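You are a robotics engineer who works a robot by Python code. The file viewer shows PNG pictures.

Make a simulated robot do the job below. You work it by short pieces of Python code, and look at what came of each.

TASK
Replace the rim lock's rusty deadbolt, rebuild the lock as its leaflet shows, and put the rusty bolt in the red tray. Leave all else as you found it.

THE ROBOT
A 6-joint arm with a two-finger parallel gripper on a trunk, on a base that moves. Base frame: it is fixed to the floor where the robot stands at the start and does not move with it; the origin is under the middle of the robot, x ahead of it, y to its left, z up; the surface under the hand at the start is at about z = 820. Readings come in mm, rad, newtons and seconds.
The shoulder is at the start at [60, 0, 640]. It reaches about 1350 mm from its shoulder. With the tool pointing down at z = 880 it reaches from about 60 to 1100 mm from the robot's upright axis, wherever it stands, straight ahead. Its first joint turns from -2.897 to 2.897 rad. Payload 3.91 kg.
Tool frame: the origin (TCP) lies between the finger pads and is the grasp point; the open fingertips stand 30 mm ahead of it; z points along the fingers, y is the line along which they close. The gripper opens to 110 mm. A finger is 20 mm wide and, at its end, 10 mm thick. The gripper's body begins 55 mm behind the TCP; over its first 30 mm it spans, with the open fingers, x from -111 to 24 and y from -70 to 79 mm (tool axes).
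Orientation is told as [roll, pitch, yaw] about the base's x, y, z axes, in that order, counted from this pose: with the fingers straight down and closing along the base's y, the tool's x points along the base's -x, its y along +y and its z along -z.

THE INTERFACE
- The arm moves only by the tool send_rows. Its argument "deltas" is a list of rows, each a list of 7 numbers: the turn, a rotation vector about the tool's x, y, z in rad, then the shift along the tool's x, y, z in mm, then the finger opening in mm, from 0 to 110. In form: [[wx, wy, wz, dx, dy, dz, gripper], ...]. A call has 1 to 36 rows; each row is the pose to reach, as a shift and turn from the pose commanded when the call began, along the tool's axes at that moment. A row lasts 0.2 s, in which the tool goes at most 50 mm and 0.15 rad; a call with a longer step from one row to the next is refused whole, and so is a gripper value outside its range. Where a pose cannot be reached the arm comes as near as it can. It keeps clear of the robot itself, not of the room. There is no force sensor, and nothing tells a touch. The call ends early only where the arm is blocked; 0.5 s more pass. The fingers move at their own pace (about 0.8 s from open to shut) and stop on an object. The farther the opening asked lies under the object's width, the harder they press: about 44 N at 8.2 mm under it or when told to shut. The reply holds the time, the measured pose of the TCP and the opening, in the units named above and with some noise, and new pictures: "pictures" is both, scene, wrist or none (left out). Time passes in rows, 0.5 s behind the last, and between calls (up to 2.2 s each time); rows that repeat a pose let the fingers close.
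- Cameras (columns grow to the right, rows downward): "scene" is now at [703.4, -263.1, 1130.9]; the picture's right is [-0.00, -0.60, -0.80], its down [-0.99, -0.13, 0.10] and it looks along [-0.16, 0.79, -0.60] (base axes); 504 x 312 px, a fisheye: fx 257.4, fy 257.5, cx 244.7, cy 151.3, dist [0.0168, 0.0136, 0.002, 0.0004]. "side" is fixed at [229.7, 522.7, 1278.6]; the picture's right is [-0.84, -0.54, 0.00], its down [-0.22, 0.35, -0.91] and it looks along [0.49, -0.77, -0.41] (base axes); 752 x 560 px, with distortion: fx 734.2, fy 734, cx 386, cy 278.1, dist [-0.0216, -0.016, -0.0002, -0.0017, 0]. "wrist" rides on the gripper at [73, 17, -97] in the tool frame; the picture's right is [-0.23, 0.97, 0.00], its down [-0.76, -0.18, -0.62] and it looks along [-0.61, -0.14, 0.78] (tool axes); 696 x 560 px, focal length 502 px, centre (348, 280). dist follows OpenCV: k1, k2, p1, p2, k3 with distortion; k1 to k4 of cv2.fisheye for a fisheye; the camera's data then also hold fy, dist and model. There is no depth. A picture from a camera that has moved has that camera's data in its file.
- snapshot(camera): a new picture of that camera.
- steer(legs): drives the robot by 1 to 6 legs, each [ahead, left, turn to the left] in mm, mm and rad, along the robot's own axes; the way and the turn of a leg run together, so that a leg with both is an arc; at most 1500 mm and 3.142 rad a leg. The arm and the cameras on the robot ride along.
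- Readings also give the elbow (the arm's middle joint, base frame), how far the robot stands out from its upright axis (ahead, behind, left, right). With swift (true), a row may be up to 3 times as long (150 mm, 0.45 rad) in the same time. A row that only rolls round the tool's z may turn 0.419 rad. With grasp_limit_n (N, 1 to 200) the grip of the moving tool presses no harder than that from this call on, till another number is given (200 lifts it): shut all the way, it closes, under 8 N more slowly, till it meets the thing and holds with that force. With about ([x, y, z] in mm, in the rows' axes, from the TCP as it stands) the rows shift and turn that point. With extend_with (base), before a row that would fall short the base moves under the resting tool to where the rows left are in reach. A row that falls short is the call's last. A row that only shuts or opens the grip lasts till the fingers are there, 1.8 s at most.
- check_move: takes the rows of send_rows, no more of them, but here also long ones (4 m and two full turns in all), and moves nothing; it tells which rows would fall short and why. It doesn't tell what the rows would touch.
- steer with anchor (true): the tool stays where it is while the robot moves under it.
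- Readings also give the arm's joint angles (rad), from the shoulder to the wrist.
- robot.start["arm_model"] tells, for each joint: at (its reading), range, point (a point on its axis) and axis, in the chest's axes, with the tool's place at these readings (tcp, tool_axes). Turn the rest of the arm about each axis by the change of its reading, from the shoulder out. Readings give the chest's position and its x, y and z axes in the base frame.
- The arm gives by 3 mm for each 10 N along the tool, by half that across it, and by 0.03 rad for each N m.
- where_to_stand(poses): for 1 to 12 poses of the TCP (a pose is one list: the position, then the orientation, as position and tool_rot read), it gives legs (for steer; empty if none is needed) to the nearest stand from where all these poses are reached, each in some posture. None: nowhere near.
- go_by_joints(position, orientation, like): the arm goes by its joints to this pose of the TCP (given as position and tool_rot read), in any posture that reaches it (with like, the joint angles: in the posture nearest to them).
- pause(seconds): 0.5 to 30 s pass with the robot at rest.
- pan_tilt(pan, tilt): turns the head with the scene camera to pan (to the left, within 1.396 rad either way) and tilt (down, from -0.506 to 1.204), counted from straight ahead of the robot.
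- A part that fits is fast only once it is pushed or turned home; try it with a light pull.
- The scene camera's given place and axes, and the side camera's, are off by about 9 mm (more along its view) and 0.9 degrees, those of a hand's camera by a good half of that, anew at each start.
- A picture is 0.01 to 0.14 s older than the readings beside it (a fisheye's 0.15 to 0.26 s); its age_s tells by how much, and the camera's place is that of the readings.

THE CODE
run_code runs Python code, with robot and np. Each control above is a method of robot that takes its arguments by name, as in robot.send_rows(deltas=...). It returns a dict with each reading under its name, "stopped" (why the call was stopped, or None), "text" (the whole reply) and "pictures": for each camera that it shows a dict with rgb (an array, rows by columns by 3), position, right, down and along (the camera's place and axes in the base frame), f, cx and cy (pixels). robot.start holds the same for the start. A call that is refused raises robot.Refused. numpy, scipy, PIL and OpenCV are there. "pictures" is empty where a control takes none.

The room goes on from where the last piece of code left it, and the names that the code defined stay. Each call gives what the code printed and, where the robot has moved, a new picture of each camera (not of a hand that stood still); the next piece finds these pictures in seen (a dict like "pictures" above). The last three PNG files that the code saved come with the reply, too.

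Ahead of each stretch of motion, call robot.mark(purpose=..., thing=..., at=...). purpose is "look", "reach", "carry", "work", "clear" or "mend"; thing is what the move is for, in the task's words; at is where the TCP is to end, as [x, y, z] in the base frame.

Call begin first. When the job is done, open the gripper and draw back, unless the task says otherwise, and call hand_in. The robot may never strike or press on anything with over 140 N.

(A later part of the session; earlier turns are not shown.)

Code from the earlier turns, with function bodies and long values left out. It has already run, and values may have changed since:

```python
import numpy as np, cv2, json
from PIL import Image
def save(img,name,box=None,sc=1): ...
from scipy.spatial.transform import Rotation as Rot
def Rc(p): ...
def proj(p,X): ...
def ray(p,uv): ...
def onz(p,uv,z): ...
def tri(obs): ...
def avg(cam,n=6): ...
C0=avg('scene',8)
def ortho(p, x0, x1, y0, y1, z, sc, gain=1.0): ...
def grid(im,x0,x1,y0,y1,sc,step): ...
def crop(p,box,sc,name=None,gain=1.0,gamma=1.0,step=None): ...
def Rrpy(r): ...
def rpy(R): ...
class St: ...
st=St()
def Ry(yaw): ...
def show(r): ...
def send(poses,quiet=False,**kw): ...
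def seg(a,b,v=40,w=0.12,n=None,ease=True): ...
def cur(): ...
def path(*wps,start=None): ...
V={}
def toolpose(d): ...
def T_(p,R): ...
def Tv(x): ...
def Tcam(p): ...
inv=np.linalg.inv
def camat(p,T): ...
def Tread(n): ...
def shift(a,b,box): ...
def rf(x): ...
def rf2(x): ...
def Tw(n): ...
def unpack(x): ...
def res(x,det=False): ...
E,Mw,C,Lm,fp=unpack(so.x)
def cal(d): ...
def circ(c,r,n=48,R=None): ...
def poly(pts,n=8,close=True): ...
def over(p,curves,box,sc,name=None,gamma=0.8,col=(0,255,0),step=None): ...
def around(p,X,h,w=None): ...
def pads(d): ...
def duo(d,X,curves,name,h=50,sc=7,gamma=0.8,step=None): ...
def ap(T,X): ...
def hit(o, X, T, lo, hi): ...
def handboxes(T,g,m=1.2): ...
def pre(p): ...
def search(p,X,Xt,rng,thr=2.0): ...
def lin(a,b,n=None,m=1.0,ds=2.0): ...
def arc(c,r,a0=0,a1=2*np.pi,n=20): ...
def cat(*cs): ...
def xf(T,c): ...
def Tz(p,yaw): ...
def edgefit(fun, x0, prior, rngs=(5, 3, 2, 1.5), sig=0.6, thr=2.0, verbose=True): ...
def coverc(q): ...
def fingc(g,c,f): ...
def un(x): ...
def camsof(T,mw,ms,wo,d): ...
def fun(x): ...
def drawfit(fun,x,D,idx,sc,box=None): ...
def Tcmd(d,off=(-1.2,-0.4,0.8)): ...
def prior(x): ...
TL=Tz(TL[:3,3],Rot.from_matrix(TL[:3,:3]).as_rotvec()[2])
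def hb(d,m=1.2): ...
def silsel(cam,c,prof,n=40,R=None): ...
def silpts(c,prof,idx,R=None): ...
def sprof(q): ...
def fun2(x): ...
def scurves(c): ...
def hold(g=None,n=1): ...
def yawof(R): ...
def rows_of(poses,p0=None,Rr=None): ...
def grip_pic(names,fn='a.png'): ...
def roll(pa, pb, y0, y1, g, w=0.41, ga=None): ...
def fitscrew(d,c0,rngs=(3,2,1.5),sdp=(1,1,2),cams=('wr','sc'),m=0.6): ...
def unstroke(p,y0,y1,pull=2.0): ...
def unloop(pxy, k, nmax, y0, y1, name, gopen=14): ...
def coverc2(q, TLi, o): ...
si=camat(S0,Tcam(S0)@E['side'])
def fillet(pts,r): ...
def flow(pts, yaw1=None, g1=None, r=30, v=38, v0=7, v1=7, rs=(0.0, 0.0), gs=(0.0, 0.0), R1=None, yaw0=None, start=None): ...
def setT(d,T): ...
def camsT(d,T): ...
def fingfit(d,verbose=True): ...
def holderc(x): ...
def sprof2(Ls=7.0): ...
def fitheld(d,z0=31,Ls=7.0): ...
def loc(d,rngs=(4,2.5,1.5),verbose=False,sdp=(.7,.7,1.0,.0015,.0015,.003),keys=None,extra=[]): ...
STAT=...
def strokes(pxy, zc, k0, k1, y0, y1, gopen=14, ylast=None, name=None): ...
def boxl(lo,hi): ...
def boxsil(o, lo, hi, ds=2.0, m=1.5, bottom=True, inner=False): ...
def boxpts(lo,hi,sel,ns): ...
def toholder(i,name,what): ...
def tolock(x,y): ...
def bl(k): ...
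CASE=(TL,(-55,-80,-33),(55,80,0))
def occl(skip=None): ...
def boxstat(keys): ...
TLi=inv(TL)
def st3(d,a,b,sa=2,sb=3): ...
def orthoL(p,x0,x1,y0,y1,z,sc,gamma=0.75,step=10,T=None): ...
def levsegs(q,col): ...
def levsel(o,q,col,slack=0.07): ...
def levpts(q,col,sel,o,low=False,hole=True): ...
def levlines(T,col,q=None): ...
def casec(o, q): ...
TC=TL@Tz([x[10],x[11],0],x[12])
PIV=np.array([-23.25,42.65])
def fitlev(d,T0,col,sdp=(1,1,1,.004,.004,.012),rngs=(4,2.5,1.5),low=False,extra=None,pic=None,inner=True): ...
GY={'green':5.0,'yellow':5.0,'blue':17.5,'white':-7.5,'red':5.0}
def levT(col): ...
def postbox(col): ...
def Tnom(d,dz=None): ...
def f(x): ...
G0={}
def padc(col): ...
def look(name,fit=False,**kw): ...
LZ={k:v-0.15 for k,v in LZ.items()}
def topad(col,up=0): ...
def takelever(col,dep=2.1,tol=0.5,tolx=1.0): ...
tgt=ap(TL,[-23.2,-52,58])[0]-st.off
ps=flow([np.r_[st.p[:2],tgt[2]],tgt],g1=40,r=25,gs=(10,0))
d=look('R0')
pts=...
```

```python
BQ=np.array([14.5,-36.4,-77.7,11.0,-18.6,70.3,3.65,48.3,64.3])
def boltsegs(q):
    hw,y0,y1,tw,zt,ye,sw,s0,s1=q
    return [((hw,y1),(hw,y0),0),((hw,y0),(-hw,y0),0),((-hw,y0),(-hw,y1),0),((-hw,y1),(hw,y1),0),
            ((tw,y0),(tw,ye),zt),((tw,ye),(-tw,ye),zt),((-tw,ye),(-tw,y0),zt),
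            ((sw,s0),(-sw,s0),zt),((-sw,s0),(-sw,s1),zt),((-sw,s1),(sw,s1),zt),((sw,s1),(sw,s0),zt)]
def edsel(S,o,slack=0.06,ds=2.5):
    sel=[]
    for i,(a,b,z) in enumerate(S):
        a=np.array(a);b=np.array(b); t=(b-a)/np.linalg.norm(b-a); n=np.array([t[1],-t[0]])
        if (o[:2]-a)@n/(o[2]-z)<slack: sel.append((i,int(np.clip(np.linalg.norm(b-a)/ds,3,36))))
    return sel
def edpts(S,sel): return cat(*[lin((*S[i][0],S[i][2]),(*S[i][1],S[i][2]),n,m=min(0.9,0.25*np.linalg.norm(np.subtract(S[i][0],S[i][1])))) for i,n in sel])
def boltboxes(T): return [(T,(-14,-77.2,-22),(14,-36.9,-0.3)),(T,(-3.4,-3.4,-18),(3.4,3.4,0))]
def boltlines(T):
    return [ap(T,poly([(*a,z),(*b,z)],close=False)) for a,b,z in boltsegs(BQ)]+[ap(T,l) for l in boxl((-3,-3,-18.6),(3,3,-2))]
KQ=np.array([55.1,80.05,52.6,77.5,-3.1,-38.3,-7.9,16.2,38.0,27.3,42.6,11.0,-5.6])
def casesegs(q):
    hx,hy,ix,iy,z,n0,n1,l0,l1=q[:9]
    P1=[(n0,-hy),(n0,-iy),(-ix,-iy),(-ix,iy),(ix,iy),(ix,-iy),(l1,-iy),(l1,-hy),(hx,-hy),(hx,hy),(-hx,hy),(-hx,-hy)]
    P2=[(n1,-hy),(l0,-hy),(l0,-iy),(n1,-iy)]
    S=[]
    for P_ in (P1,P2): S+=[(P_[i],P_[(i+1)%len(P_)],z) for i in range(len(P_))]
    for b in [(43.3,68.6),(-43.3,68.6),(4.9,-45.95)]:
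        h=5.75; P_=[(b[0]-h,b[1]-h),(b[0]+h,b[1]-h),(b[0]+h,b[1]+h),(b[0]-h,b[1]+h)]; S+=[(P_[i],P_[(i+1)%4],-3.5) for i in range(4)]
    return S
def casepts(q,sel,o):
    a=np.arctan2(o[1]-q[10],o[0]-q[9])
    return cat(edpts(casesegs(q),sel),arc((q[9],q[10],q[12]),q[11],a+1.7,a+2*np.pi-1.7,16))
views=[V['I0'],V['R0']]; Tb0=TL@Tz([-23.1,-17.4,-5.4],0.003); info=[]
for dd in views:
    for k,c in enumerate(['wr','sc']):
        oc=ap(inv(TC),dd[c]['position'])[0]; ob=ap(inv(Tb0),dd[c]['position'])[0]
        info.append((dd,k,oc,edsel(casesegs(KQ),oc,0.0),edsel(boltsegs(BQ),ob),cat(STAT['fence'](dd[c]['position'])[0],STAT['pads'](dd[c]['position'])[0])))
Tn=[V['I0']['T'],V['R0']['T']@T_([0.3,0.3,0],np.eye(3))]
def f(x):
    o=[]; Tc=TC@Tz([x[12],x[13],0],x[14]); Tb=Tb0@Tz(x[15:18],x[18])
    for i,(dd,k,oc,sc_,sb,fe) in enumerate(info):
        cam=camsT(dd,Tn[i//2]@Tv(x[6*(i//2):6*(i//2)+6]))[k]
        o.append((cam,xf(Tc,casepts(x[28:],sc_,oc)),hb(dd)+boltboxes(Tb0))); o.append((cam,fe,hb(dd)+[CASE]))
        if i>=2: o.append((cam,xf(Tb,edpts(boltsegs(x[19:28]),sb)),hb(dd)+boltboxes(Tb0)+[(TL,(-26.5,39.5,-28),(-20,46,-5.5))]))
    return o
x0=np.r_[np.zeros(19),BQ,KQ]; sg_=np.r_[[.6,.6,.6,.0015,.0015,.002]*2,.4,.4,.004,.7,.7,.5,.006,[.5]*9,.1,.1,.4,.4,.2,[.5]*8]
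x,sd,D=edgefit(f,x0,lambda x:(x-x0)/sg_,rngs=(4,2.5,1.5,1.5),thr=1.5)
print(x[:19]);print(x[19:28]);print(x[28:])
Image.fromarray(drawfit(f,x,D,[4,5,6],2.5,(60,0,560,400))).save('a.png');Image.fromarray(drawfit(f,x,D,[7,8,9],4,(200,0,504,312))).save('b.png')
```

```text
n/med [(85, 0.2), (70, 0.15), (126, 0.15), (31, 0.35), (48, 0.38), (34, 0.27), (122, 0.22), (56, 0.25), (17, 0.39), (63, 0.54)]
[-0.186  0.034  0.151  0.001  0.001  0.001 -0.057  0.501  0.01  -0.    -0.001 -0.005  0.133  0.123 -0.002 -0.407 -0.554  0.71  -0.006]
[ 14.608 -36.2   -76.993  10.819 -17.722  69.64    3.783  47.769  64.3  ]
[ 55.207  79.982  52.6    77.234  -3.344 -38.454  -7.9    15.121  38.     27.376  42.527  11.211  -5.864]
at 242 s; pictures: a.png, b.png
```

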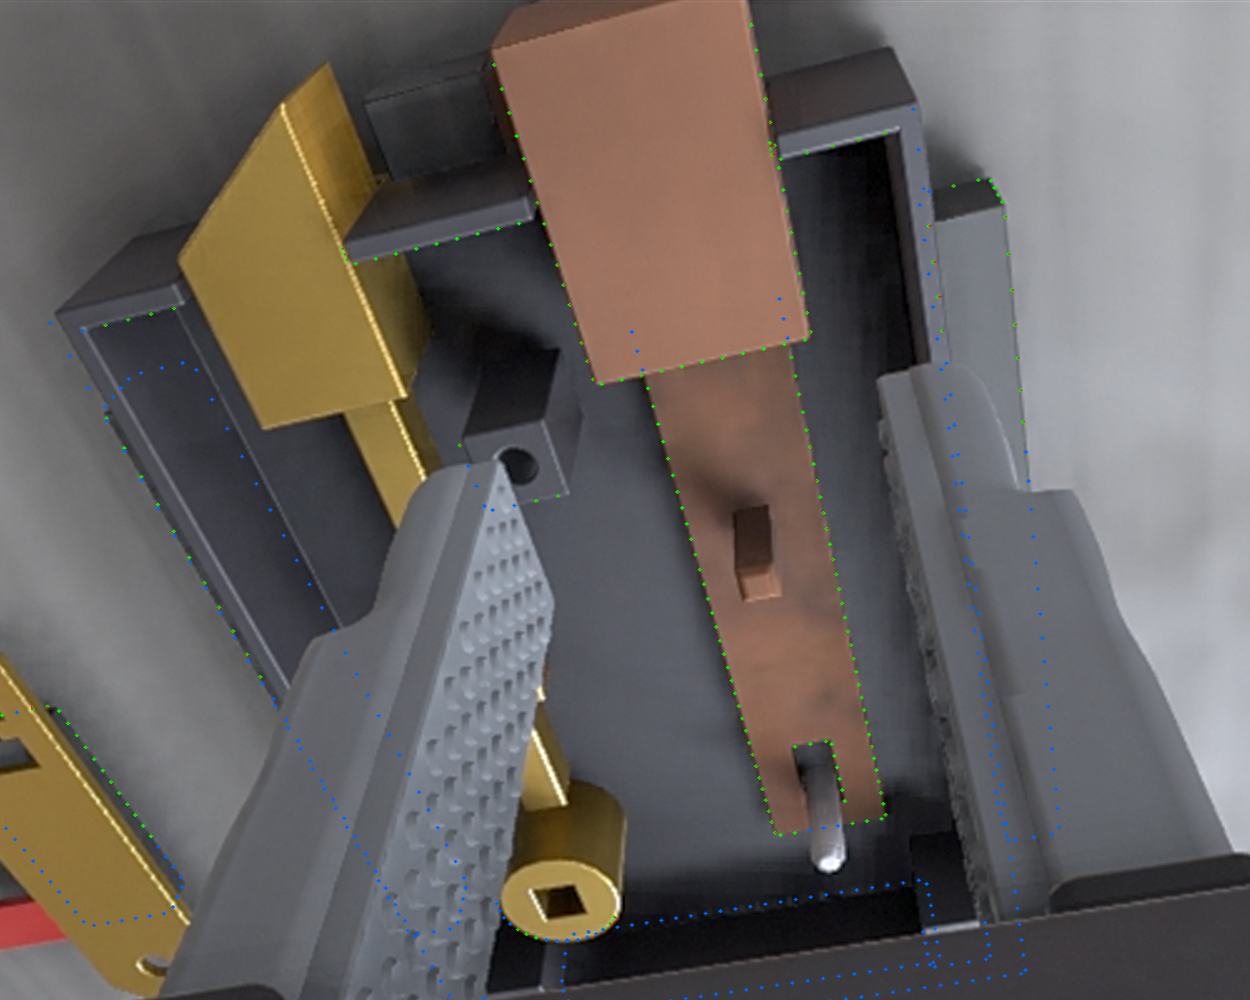

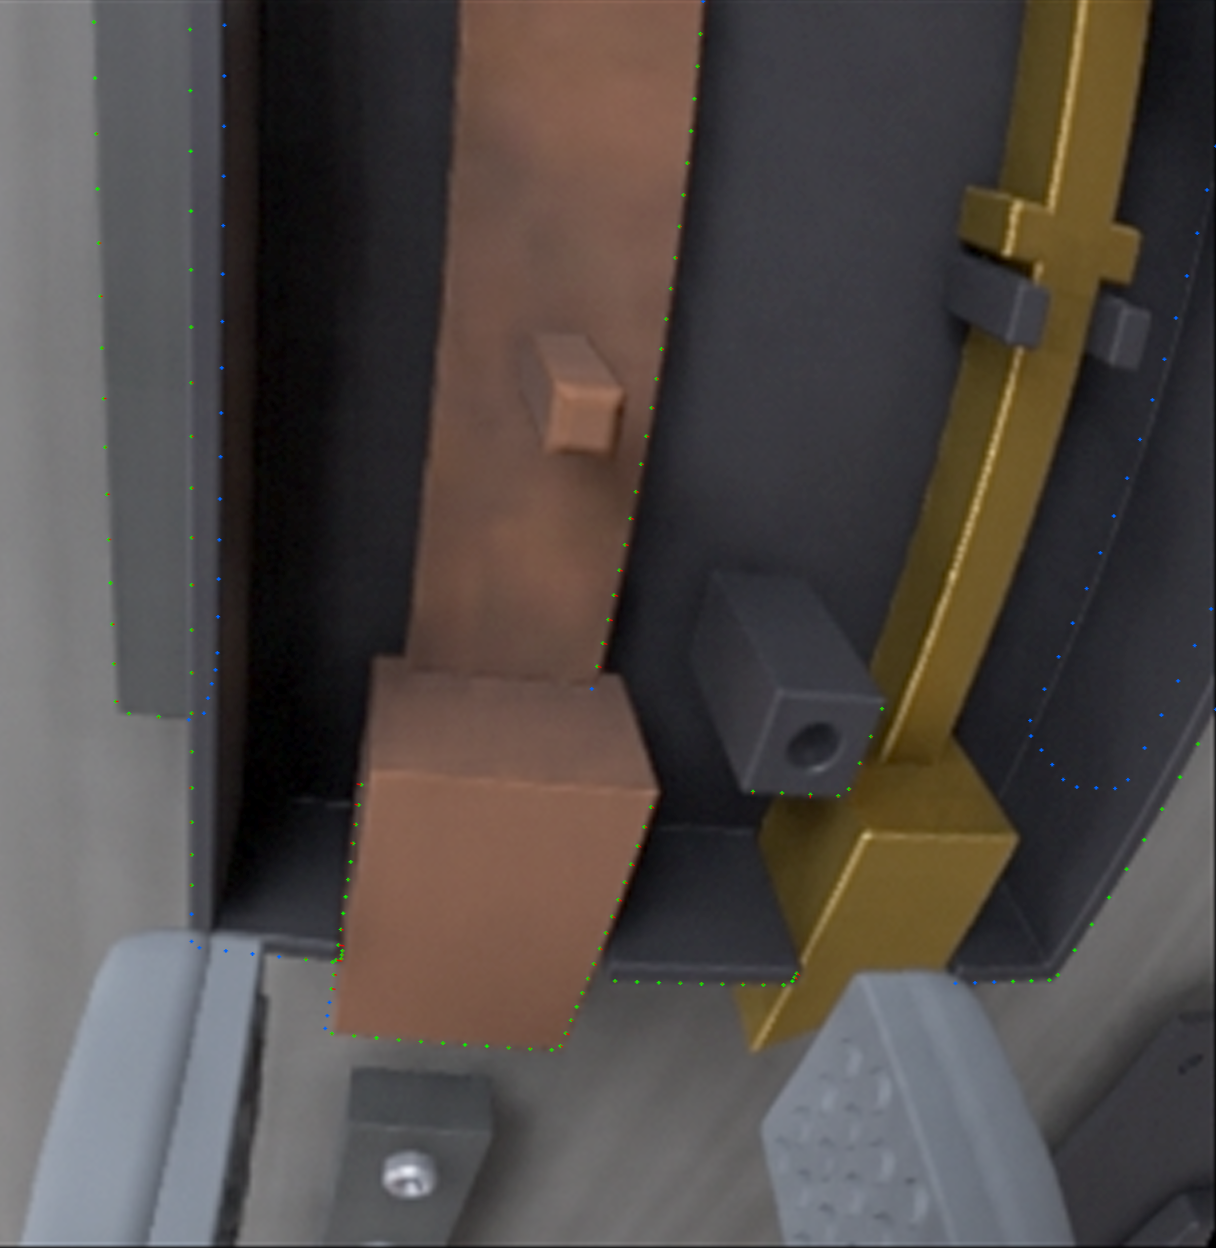

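```python
BQ=x[19:28].copy(); BQ[0]=14.5; KQ=x[28:].copy(); TC=TC@Tz([x[12],x[13],0],x[14]); TB0=Tb0@Tz(x[15:18],x[18]); print((TLi@TB0)[:3,3],(TLi@TC)[:3,3])
setT(d,Tn[1]@Tv(x[6:12]))
STAT['case']=lambda o:(xf(TC,casepts(KQ,edsel(casesegs(KQ),ap(inv(TC),o)[0],0.0),ap(inv(TC),o)[0])),[])
d0=V['L0']; setT(d0,Tnom(d0))
b=(540,760,-560,-300)
Tw_=np.eye(4)
a1=orthoL(d0['wr'],*b,866,2.8,step=20,T=Tw_); a2=orthoL(si,*b,866,2.8,step=20,T=Tw_)
Image.fromarray(np.hstack([a1,a2])).save('a.png')
# new bolt from the L1 scene picture (old head angle)
sc1=camat(V['L1']['scene'],Tcam(V['L1']['scene'])@E['scene']); sc0=camat(C0,Tcam(C0)@E['scene'])
b=(580,800,350,480)
Image.fromarray(np.hstack([orthoL(c,*b,z,3.5,step=20,T=Tw_) for c,z in [(sc1,842),(sc1,861),(V['L3']['sc'],842)]])).save('b.png')
```

```text
[-23.505 -17.955  -4.69 ] [0.399 0.239 0.   ]
at 242 s; pictures: a.png, b.png
```

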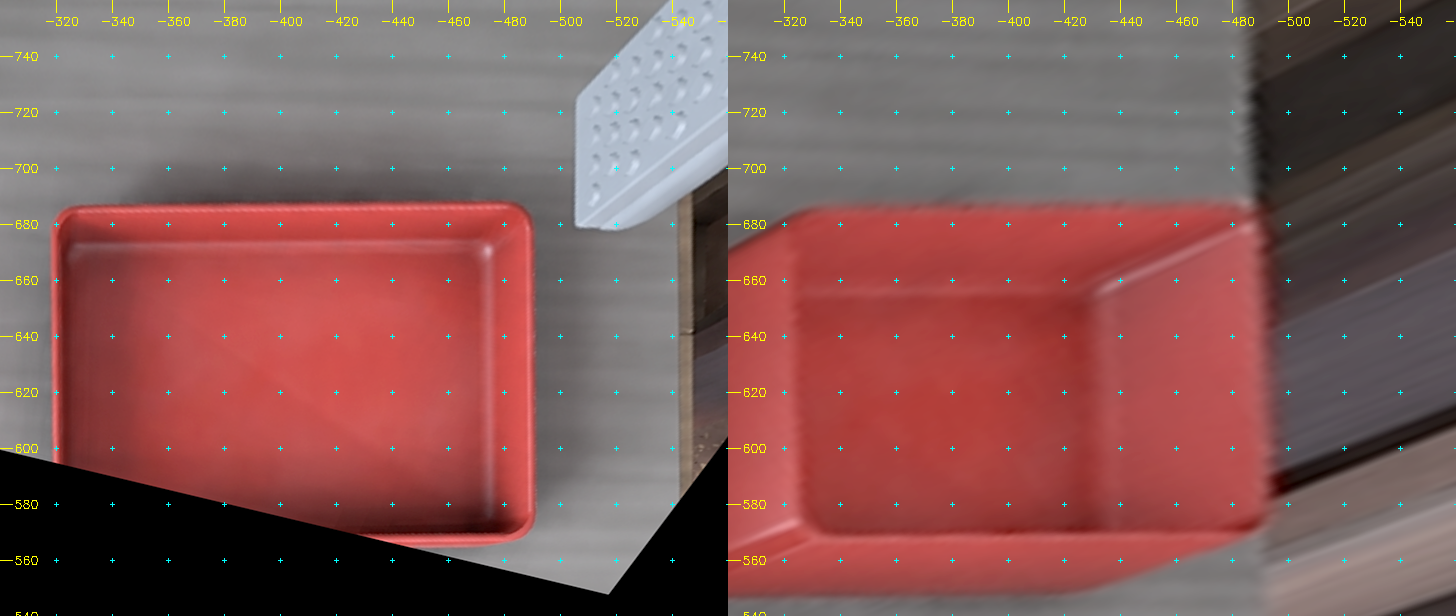

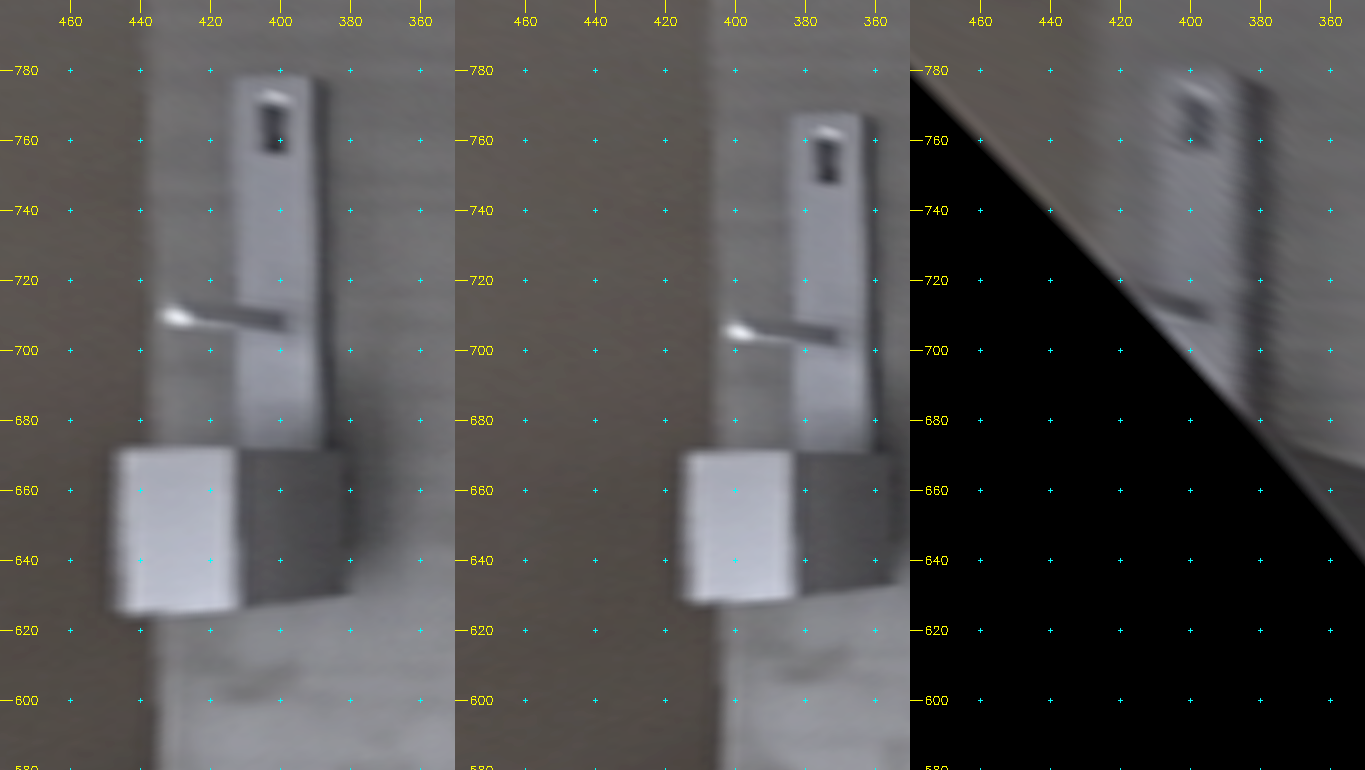

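```python
st.off=np.array([-1.5,-0.6,0.9])
tgt=ap(TL,[-23.5,-64.6,-4.7-13+30])[0]-st.off
ps=flow([tgt+[0,0,24],tgt],g1=33.5,r=10,gs=(0,26),v1=4,v=14); send(ps)
d=look('R1')
def fitbolt(d,T0,sdp=(1,1,1,.003,.003,.01),rngs=(4,2.5,1.5),extra=[],pic=None,thr=2.0):
    cams=[d['wr'],d['sc']]; S=boltsegs(BQ); base=[edpts(S,edsel(S,ap(inv(T0),c['position'])[0])) for c in cams]
    f=lambda x:[(c,xf(T0@Tv(x),b),hb(d,0.8)+boltboxes(T0)+extra) for c,b in zip(cams,base)]
    x,sd,D=edgefit(f,np.zeros(6),lambda x:x/np.array(sdp),rngs=rngs,verbose=False,thr=thr)
    T=T0@Tv(x); Tt_=inv(d['T'])@T; Tl=TLi@T
    print('   bolt lock',Tl[:3,3].round(2),Rot.from_matrix(Tl[:3,:3]).as_rotvec().round(4),'| in tool',Tt_[:3,3].round(2),'n',[int(e[2].sum()) for e in D],'sd',sd.round(4))
    if pic:
        a=drawfit(f,x,D,[0],2,(130,0,560,400)); b=drawfit(f,x,D,[1],800/312,(200,0,504,312)); Image.fromarray(np.hstack([a[:798],b[:798]])).save(pic)
    return T
T=fitbolt(d,TB0,pic='a.png'); print(ap(inv(T),ap(d['T'],[0,0,30])))
```

```text
t 243.5 pos [568.3, -65.9, 883.0] rot [0.002, -0.002, 1.586] grip 34.0 stopped None
   cmd [569.967 -66.828 880.697] [0.    0.    1.581] meas-cmd [-1.667  0.928  2.303] [0.002 0.002 0.005] J [0.129, -0.11, 0.0, 2.032, 0.002, 1.22, -1.714]
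   bolt lock [-22.68 -16.57  -6.86] [-0.002  0.001 -0.001] | in tool [-48.06  -0.72  19.11] n [62, 16] sd [0.071 0.144 0.155 0.003 0.003 0.001]
[[ -0.751 -48.048 -10.919]]
at 243 s; pictures: scene, wrist, side, a.png
```

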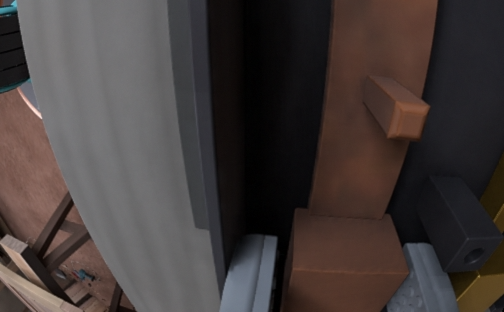

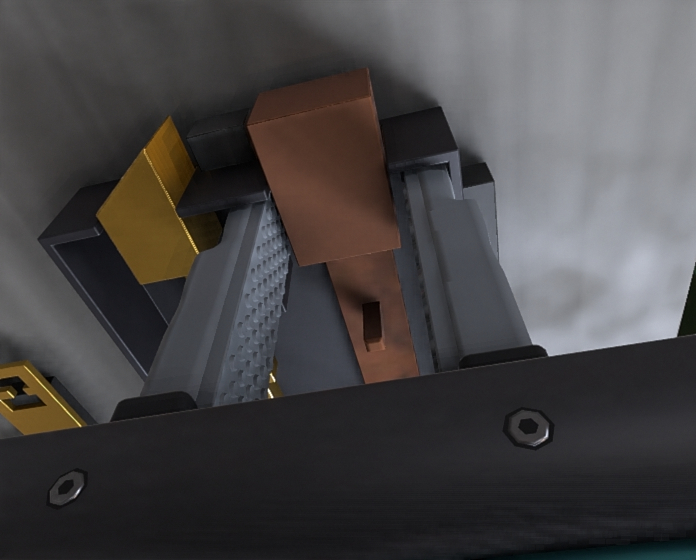

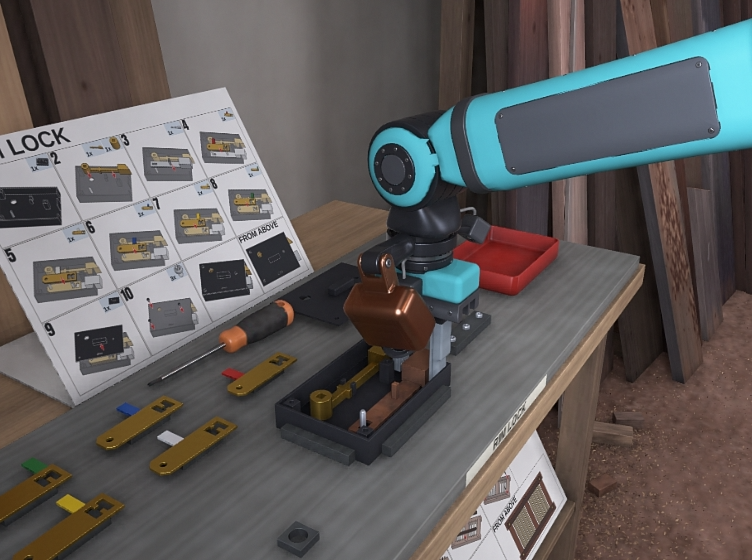

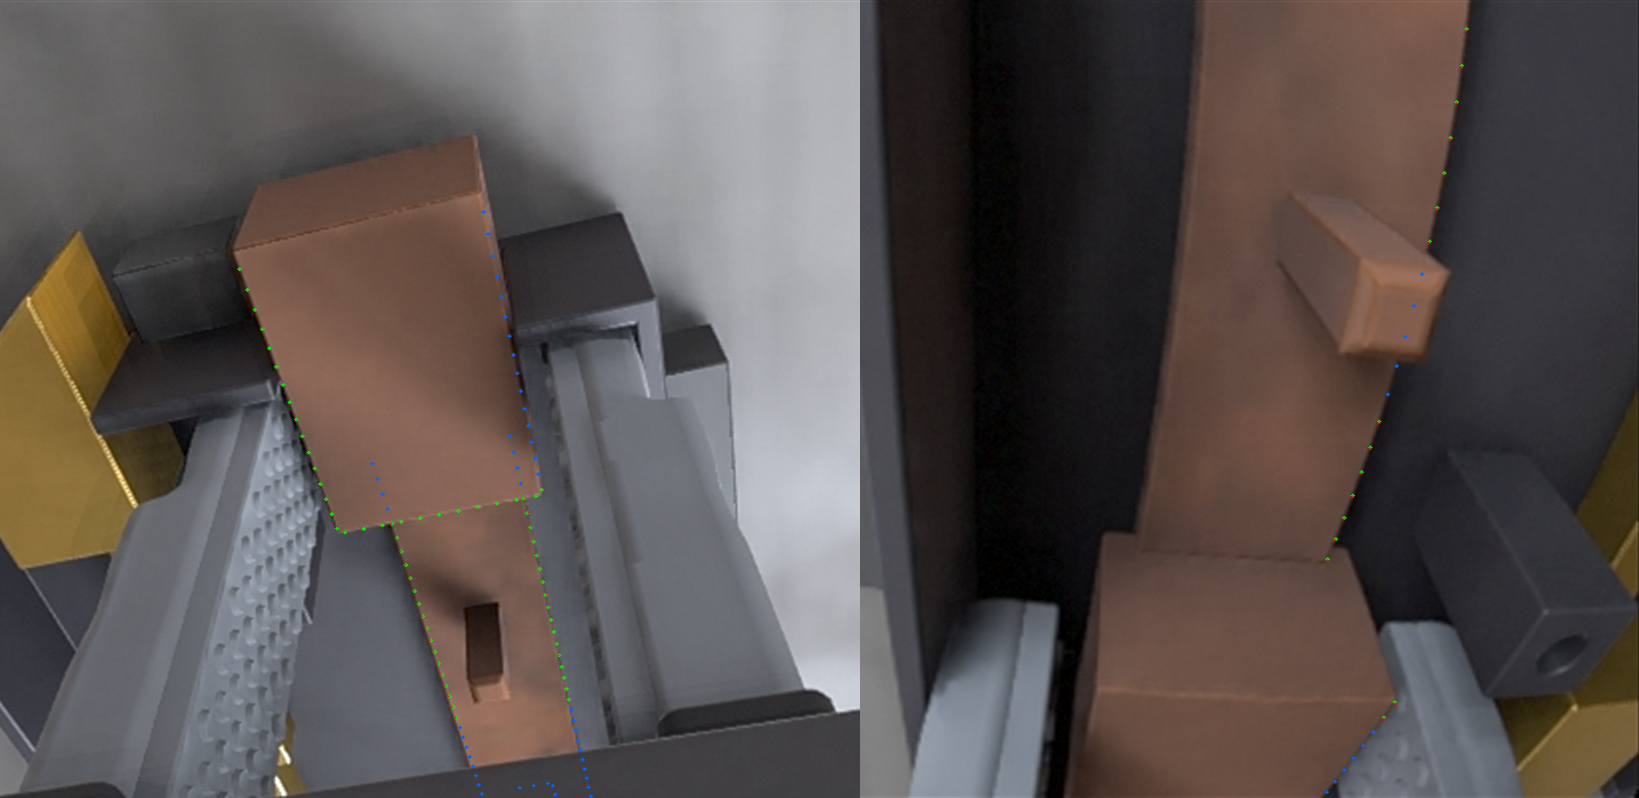

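```python
send(hold(0))
TR=np.array([626.5,-405-43.0,0]); tgt=np.r_[TR[:2],915]-st.off
robot.mark(purpose='carry',thing='rusty deadbolt, to the red tray',at=[TR[0],TR[1],882])
ps=path((st.p+[0.3,0,28],None,None,dict(v=6,ease=False)))
send(ps+flow([np.r_[st.p[:2],935],np.r_[tgt[:2],935],tgt],r=20,start=ps[-1]))
d=look('R2'); GB=inv(V['R1']['T'])@T; T2=fitbolt(d,d['T']@GB,pic='a.png')
over(d['si'],boltlines(T2),(420,180,600,320),8,'b.png');
```

```text
t 244.0 pos [568.3, -65.7, 883.8] rot [0.005, -0.002, 1.585] grip 28.2 stopped None
   cmd [569.967 -66.828 880.697] [0.    0.    1.581] meas-cmd [-1.667  1.128  3.103] [0.002 0.005 0.004] J [0.129, -0.108, 0.0, 2.03, 0.002, 1.223, -1.714]
t 249.5 pos [626.9, -444.9, 916.1] rot [0.003, -0.002, 1.585] grip 28.2 stopped None
   cmd [ 628.  -447.4  914.1] [0.    0.    1.581] meas-cmd [-1.1  2.5  2. ] [0.002 0.003 0.004] J [0.667, 0.22, 0.0, 1.588, 0.0, 1.333, -2.251]
   bolt lock [  31.34 -398.26   26.84] [-0.002 -0.002 -0.007] | in tool [-47.5   -0.54  18.81] n [37, 14] sd [0.114 0.176 0.22  0.003 0.003 0.002]
at 250 s; pictures: scene, wrist, side, a.png, b.png
```

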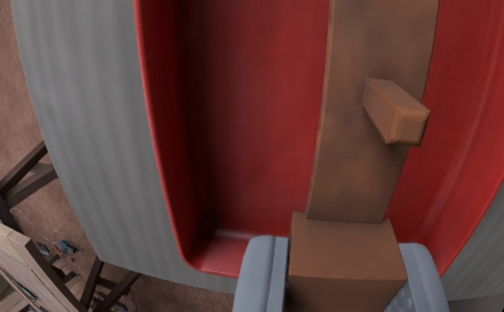

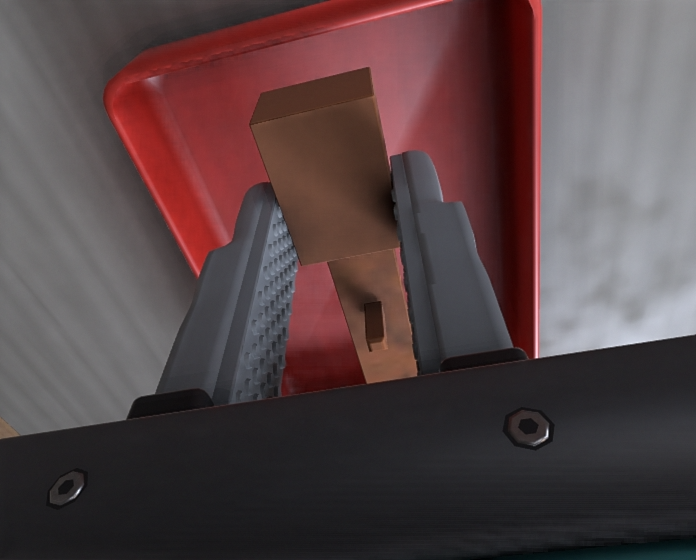

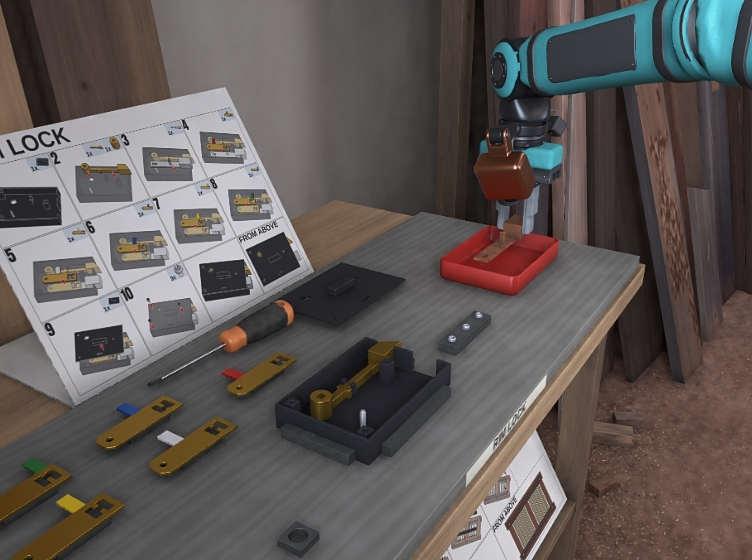

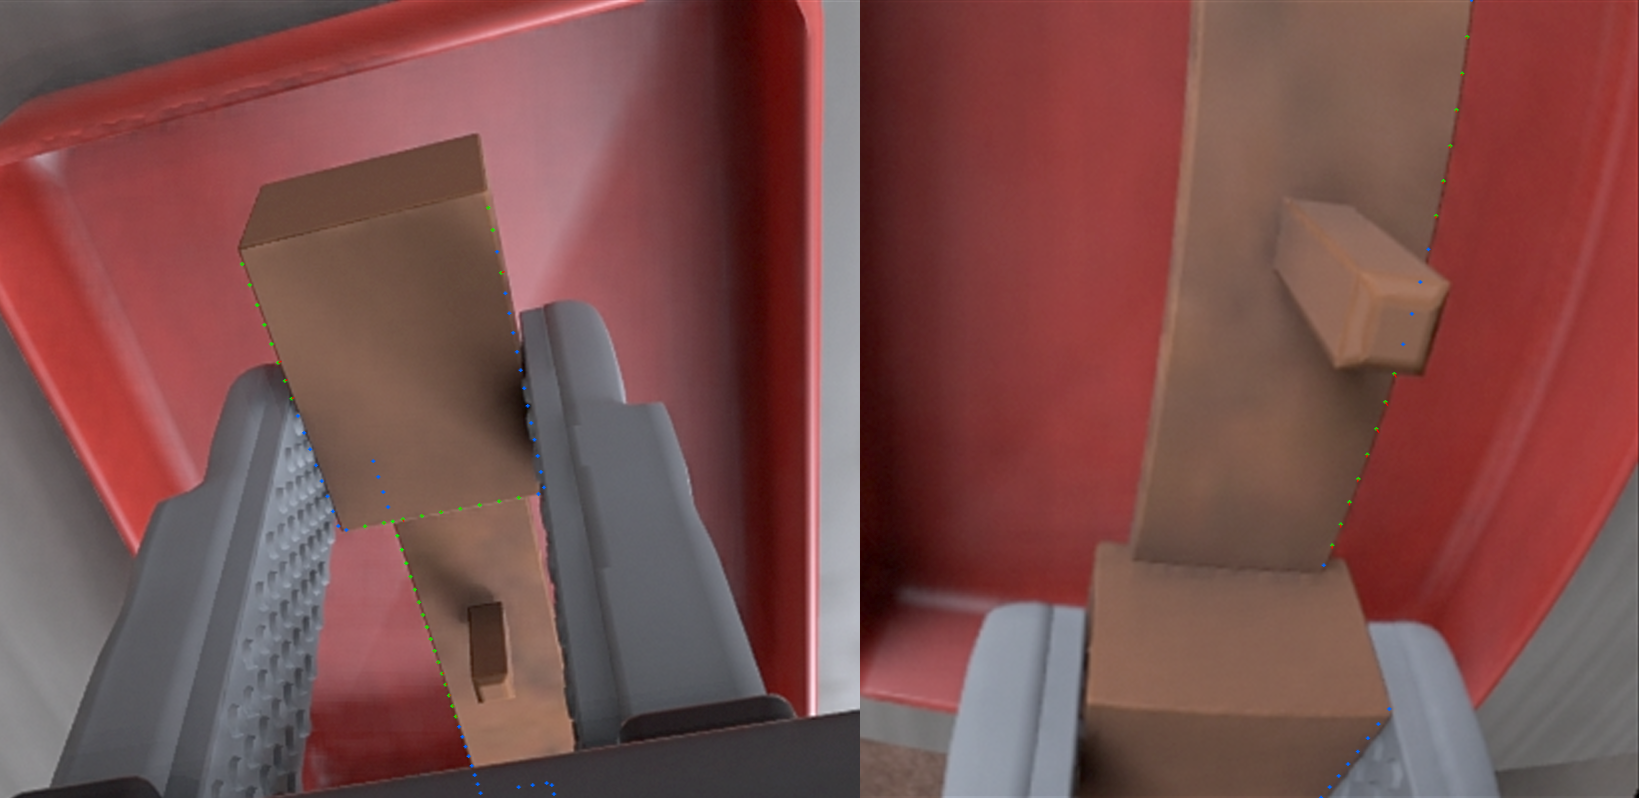

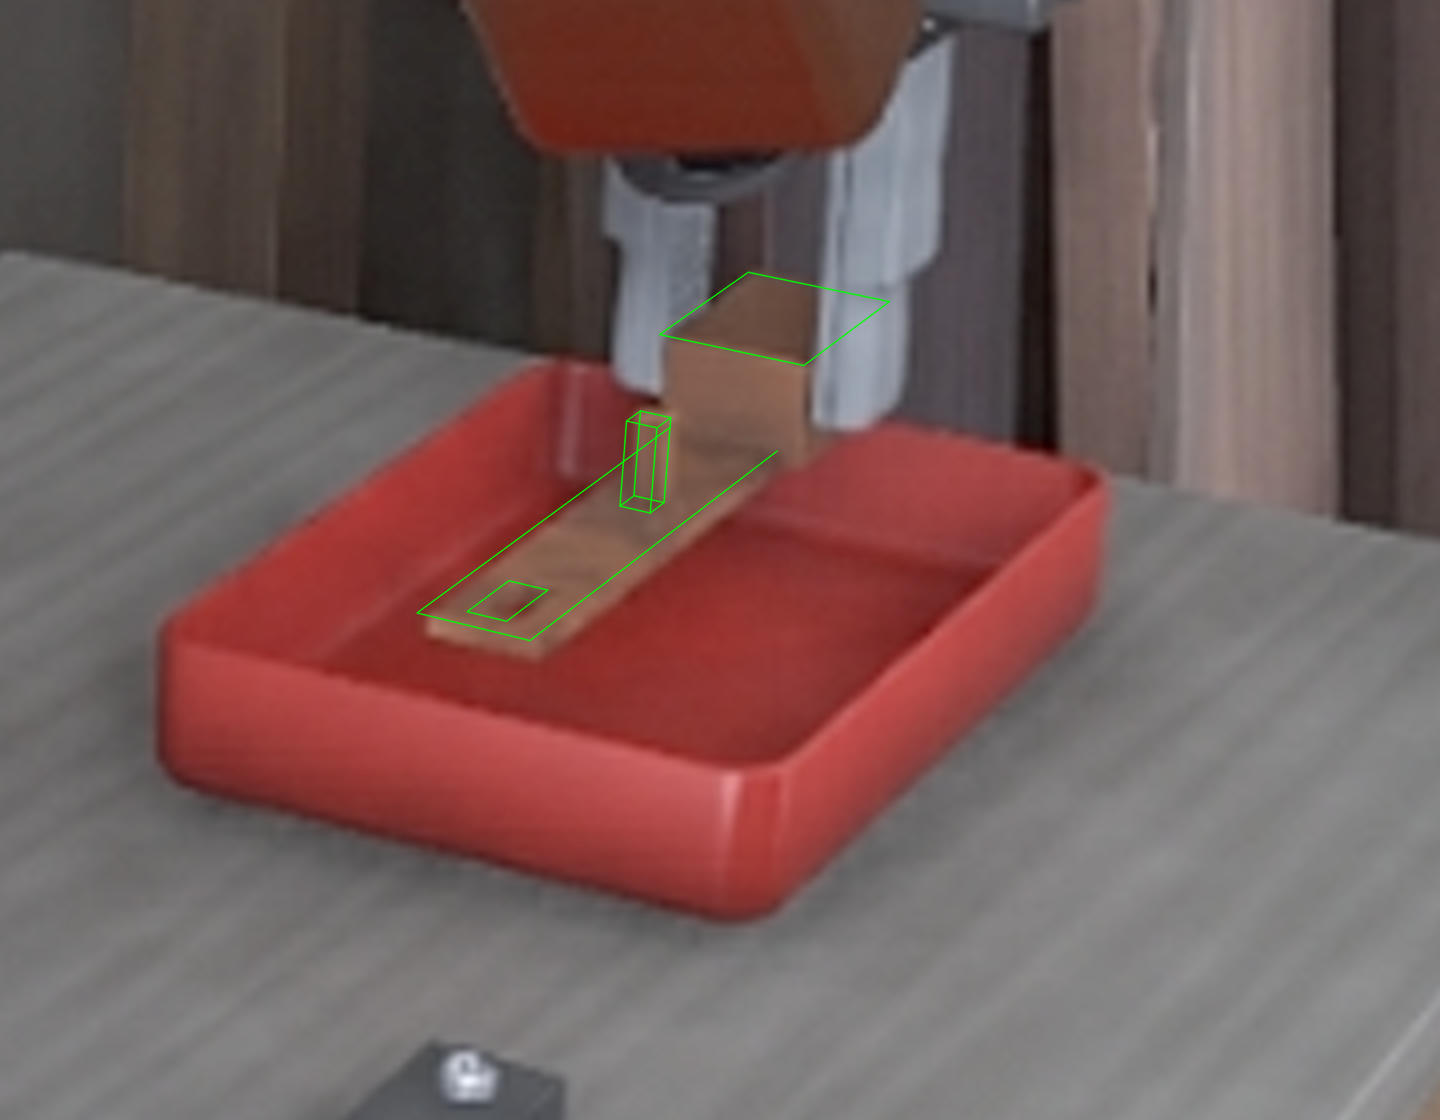

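```python
print(onz(d['wr'],[(200,32),(330,3)],866))
send(flow([np.r_[st.p[:2],879.6]],v1=2.5,v=14))
robot.mark(purpose='clear',thing='rusty deadbolt',at=(st.p+[0,0,40]).tolist())
send(hold(42),quiet=True); d=look('R3'); save(d['wrist']['rgb'],'a.png',(0,0,696,420),1.5)
tgt=np.array([660,398,925.])-st.off
robot.mark(purpose='reach',thing='new deadbolt',at=[660,398,878])
ps=flow([np.r_[st.p[:2],945],np.r_[tgt[:2],945],tgt],yaw1=0.0,g1=50,r=35,v=46,rs=(25,30),gs=(30,30)); send(ps+ps[-1:])
d=look('N0'); save(d['wrist']['rgb'],'b.png',(0,0,696,420),2); save(d['scene']['rgb'],'c.png',None,3)
```

```text
[[ 653.878 -494.132  866.   ]
 [ 619.261 -493.136  866.   ]]
t 250.7 pos [627.3, -445.7, 882.5] rot [0.003, -0.002, 1.585] grip 28.2 stopped None
   cmd [ 628.  -447.4  879.6] [0.    0.    1.581] meas-cmd [-0.7  1.7  2.9] [0.002 0.003 0.004] J [0.667, 0.23, 0.0, 1.635, 0.0, 1.276, -2.251]
t 257.7 pos [660.6, 401.0, 926.3] rot [-0.004, 0.004, 0.005] grip 49.6 stopped None
   cmd [661.5 398.6 924.1] [0. 0. 0.] meas-cmd [-0.9  2.4  2.2] [-0.004  0.004  0.005] J [-0.588, 0.22, 0.0, 1.571, -0.002, 1.353, 0.586]
at 258 s; pictures: scene, wrist, side, a.png, b.png, c.png
```

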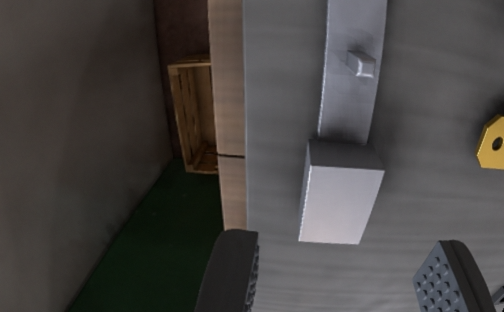

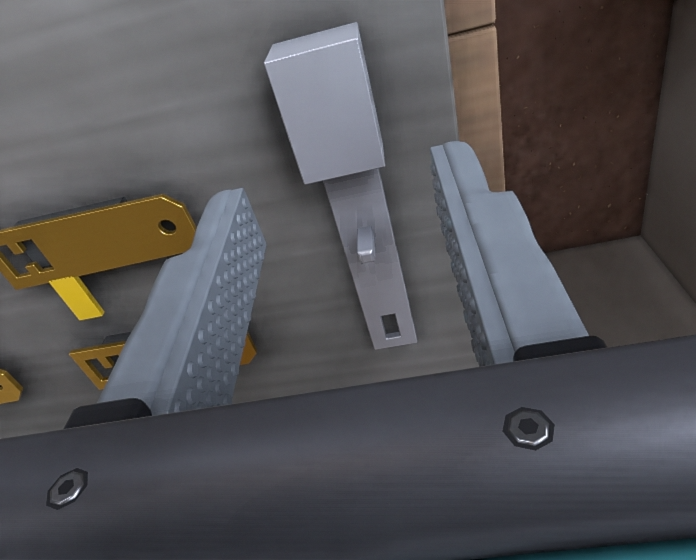

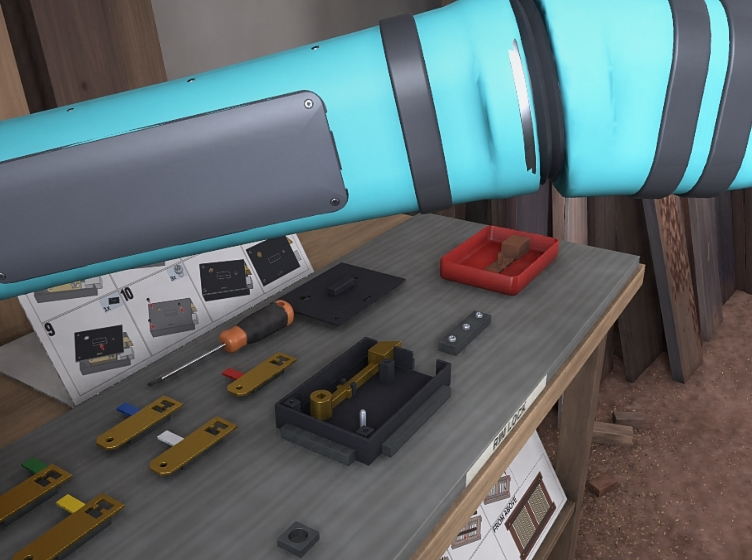

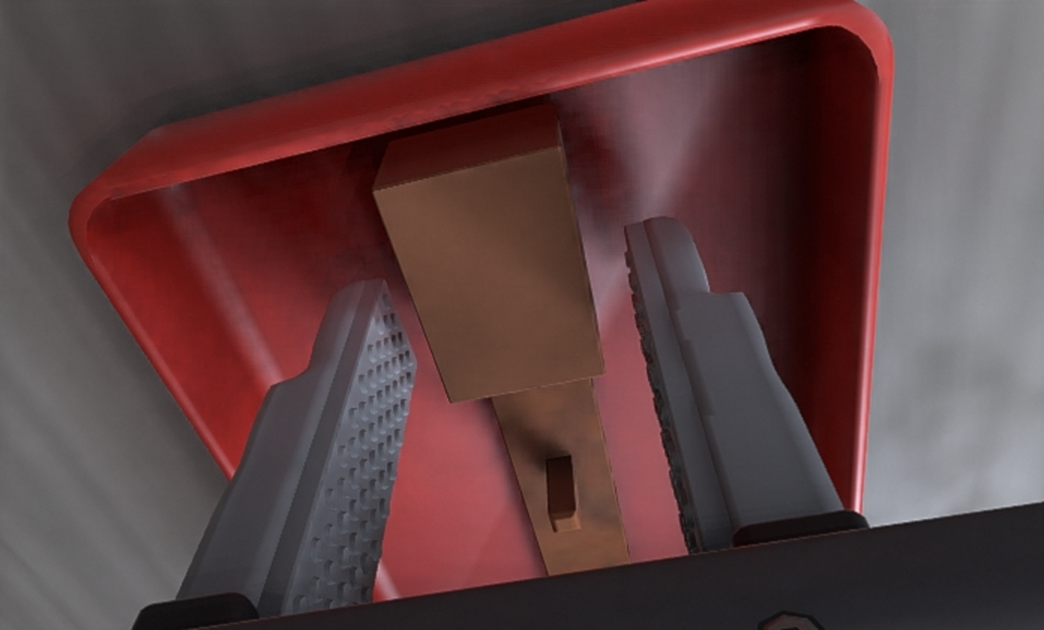

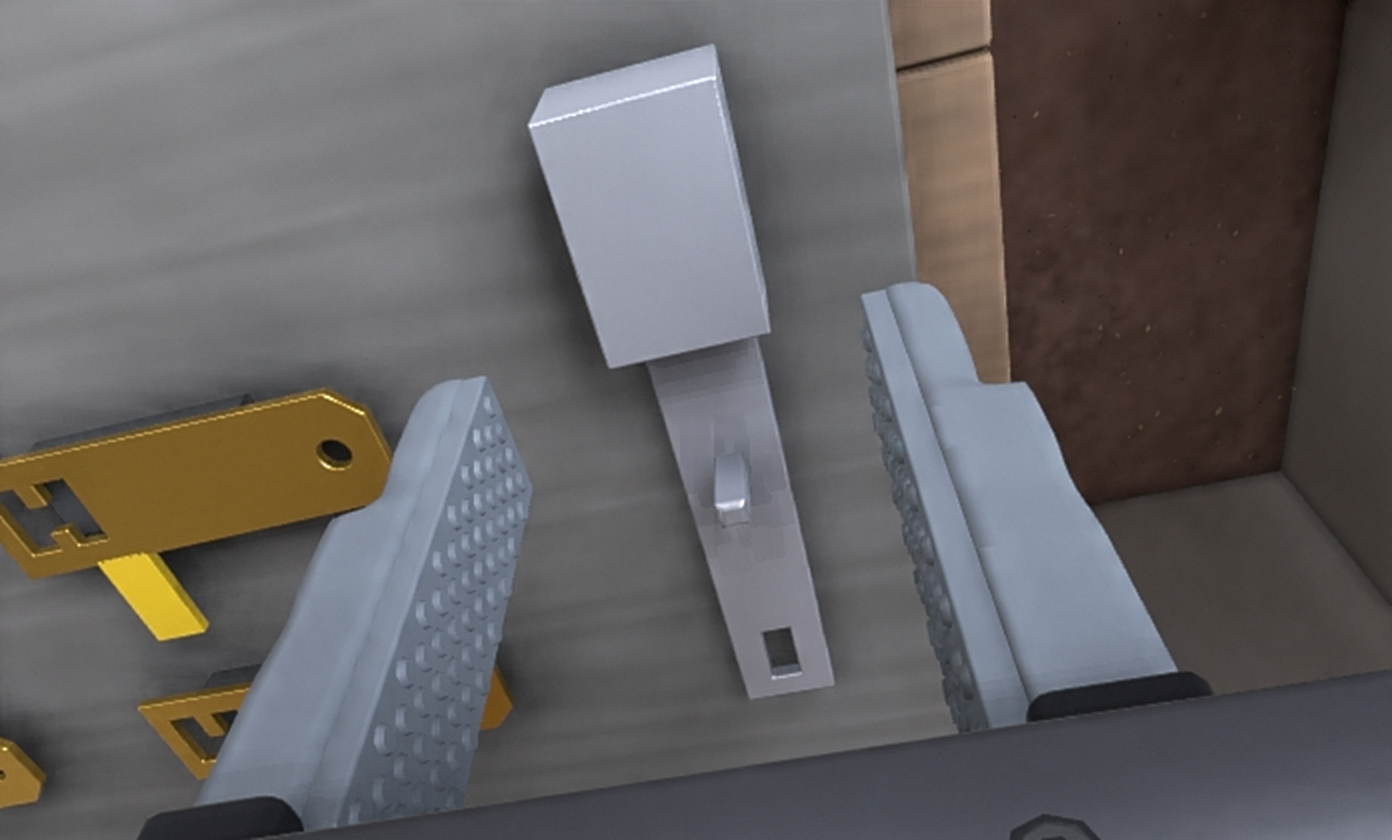

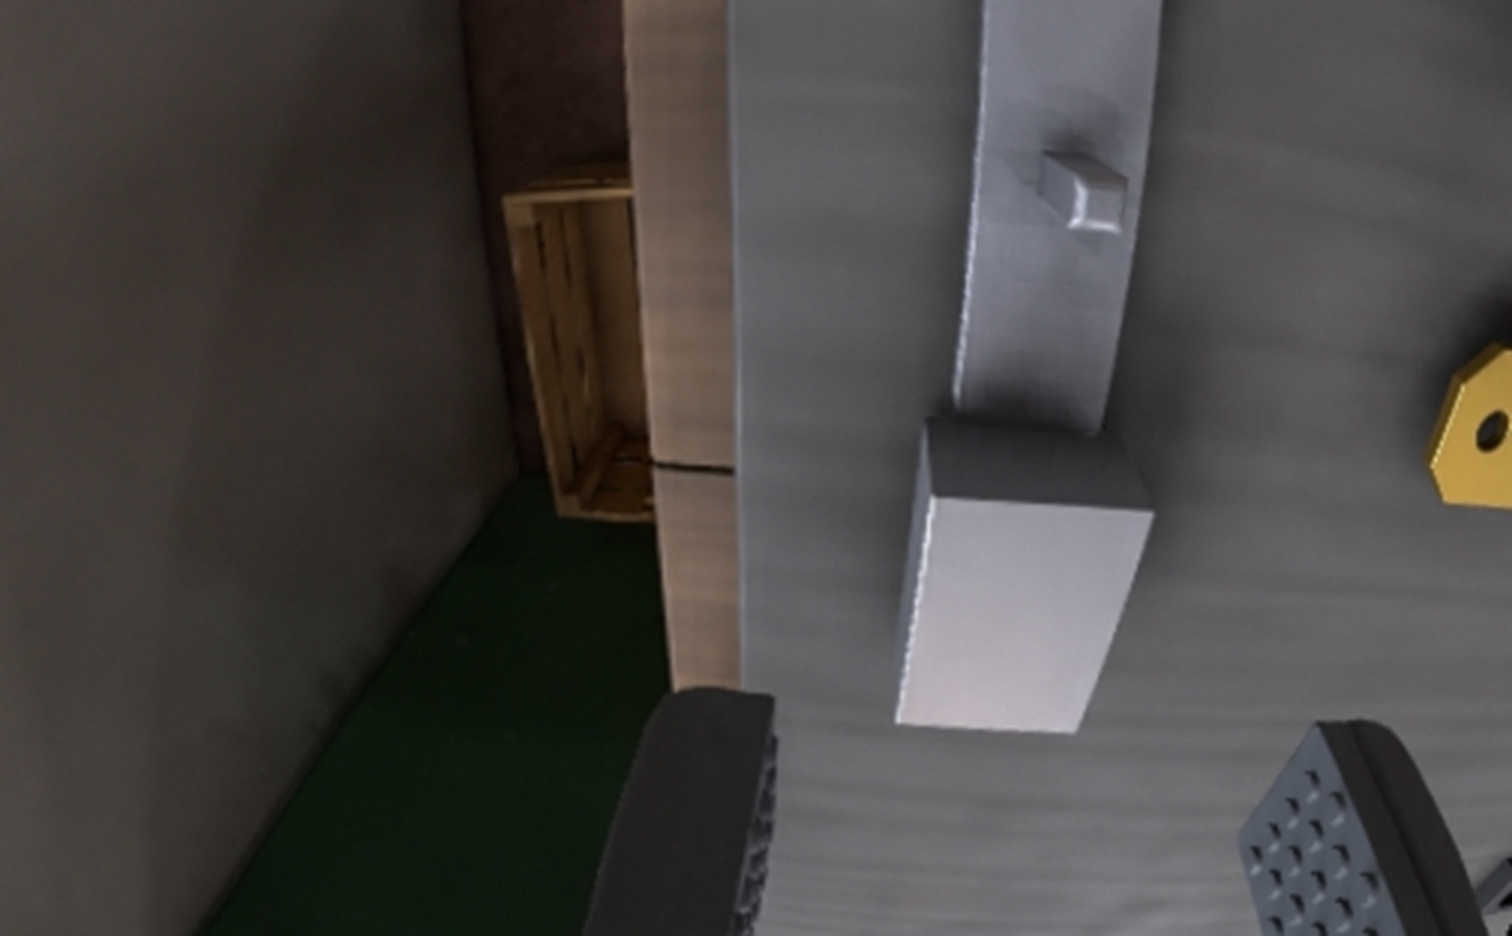

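```python
cs=[st3(d,a,b) for a,b in [((610,368),(1153,512)),((770,332),(932,496)),((718,76),(896,722)),((529,125),(1077,732))]]
for c in cs: print(c)
Cn=np.array([c[0] for c in cs]); ax=(Cn[0]+Cn[1]-Cn[2]-Cn[3]); yaw=np.arctan2(ax[1],ax[0]); print(yaw)
ax=np.array([np.cos(yaw),np.sin(yaw),0]); Tn0=Tz((Cn[0]+Cn[1])/2+36.2*ax,yaw-np.pi/2)
def fitbolt(d,T0,sdp=(1,1,1,.003,.003,.01),rngs=(4,2.5,1.5),extra=[],pic=None,thr=2.0,free=False):
    cams=[d['wr'],d['sc']]; S=boltsegs(BQ); sels=[]
    for c in cams:
        o=ap(inv(T0),c['position'])[0]; sl=edsel(S,o); have=[e[0] for e in sl]
        sl+=[e for e in edsel(S,o,9) if e[0] in (1,3,9,7) and e[0] not in have]; sels.append(sl)
    f=lambda x:[(c,xf(T0@Tv(x[:6]),edpts(boltsegs(BQ+x[6:] if free else BQ),sl)),hb(d,0.8)+boltboxes(T0)+extra) for c,sl in zip(cams,sels)]
    sd_=np.r_[sdp,[.1,.05,.5,.3,.5,.8,.3,.8,.8]] if free else np.array(sdp)
    x,sd,D=edgefit(f,np.zeros(len(sd_)),lambda x:x/sd_,rngs=rngs,verbose=False,thr=thr)
    T=T0@Tv(x[:6]); Tt_=inv(d['T'])@T; Tl=TLi@T
    print('   bolt lock',Tl[:3,3].round(2),Rot.from_matrix(Tl[:3,:3]).as_rotvec().round(4),'| in tool',Tt_[:3,3].round(2),'n',[int(e[2].sum()) for e in D],'sd',sd[:6].round(4))
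    if free: print(BQ+x[6:]); st.bq=BQ+x[6:]
    if pic:
        a=drawfit(f,x,D,[0],2,(130,0,560,400)); b=drawfit(f,x,D,[1],800/312,(200,0,504,312)); Image.fromarray(np.hstack([a[:798],b[:798]])).save(pic)
    return T
TN=fitbolt(d,Tn0,pic='a.png',free=True,rngs=(5,3,2,1.5)); print(TN[:3,3],Rot.from_matrix(TN[:3,:3]).as_rotvec())
```

```text
(array([670.108, 381.047, 860.507]), 0.64)
(array([669.811, 409.543, 860.252]), 0.63)
(array([628.295, 409.433, 860.161]), 0.95)
(array([628.514, 380.447, 860.15 ]), 0.9)
0.008556923853555902
   bolt lock [118.82 397.63  -9.07] [-0.002  0.    -1.577] | in tool [-46.2   -1.69  64.73] n [106, 20] sd [0.082 0.076 0.137 0.002 0.003 0.001]
[ 14.796 -36.195 -77.675  11.063 -17.386  70.306   3.544  48.189  63.604]
[706.133 396.213 860.228] [-0.002  0.    -1.567]
at 258 s; pictures: a.png
```

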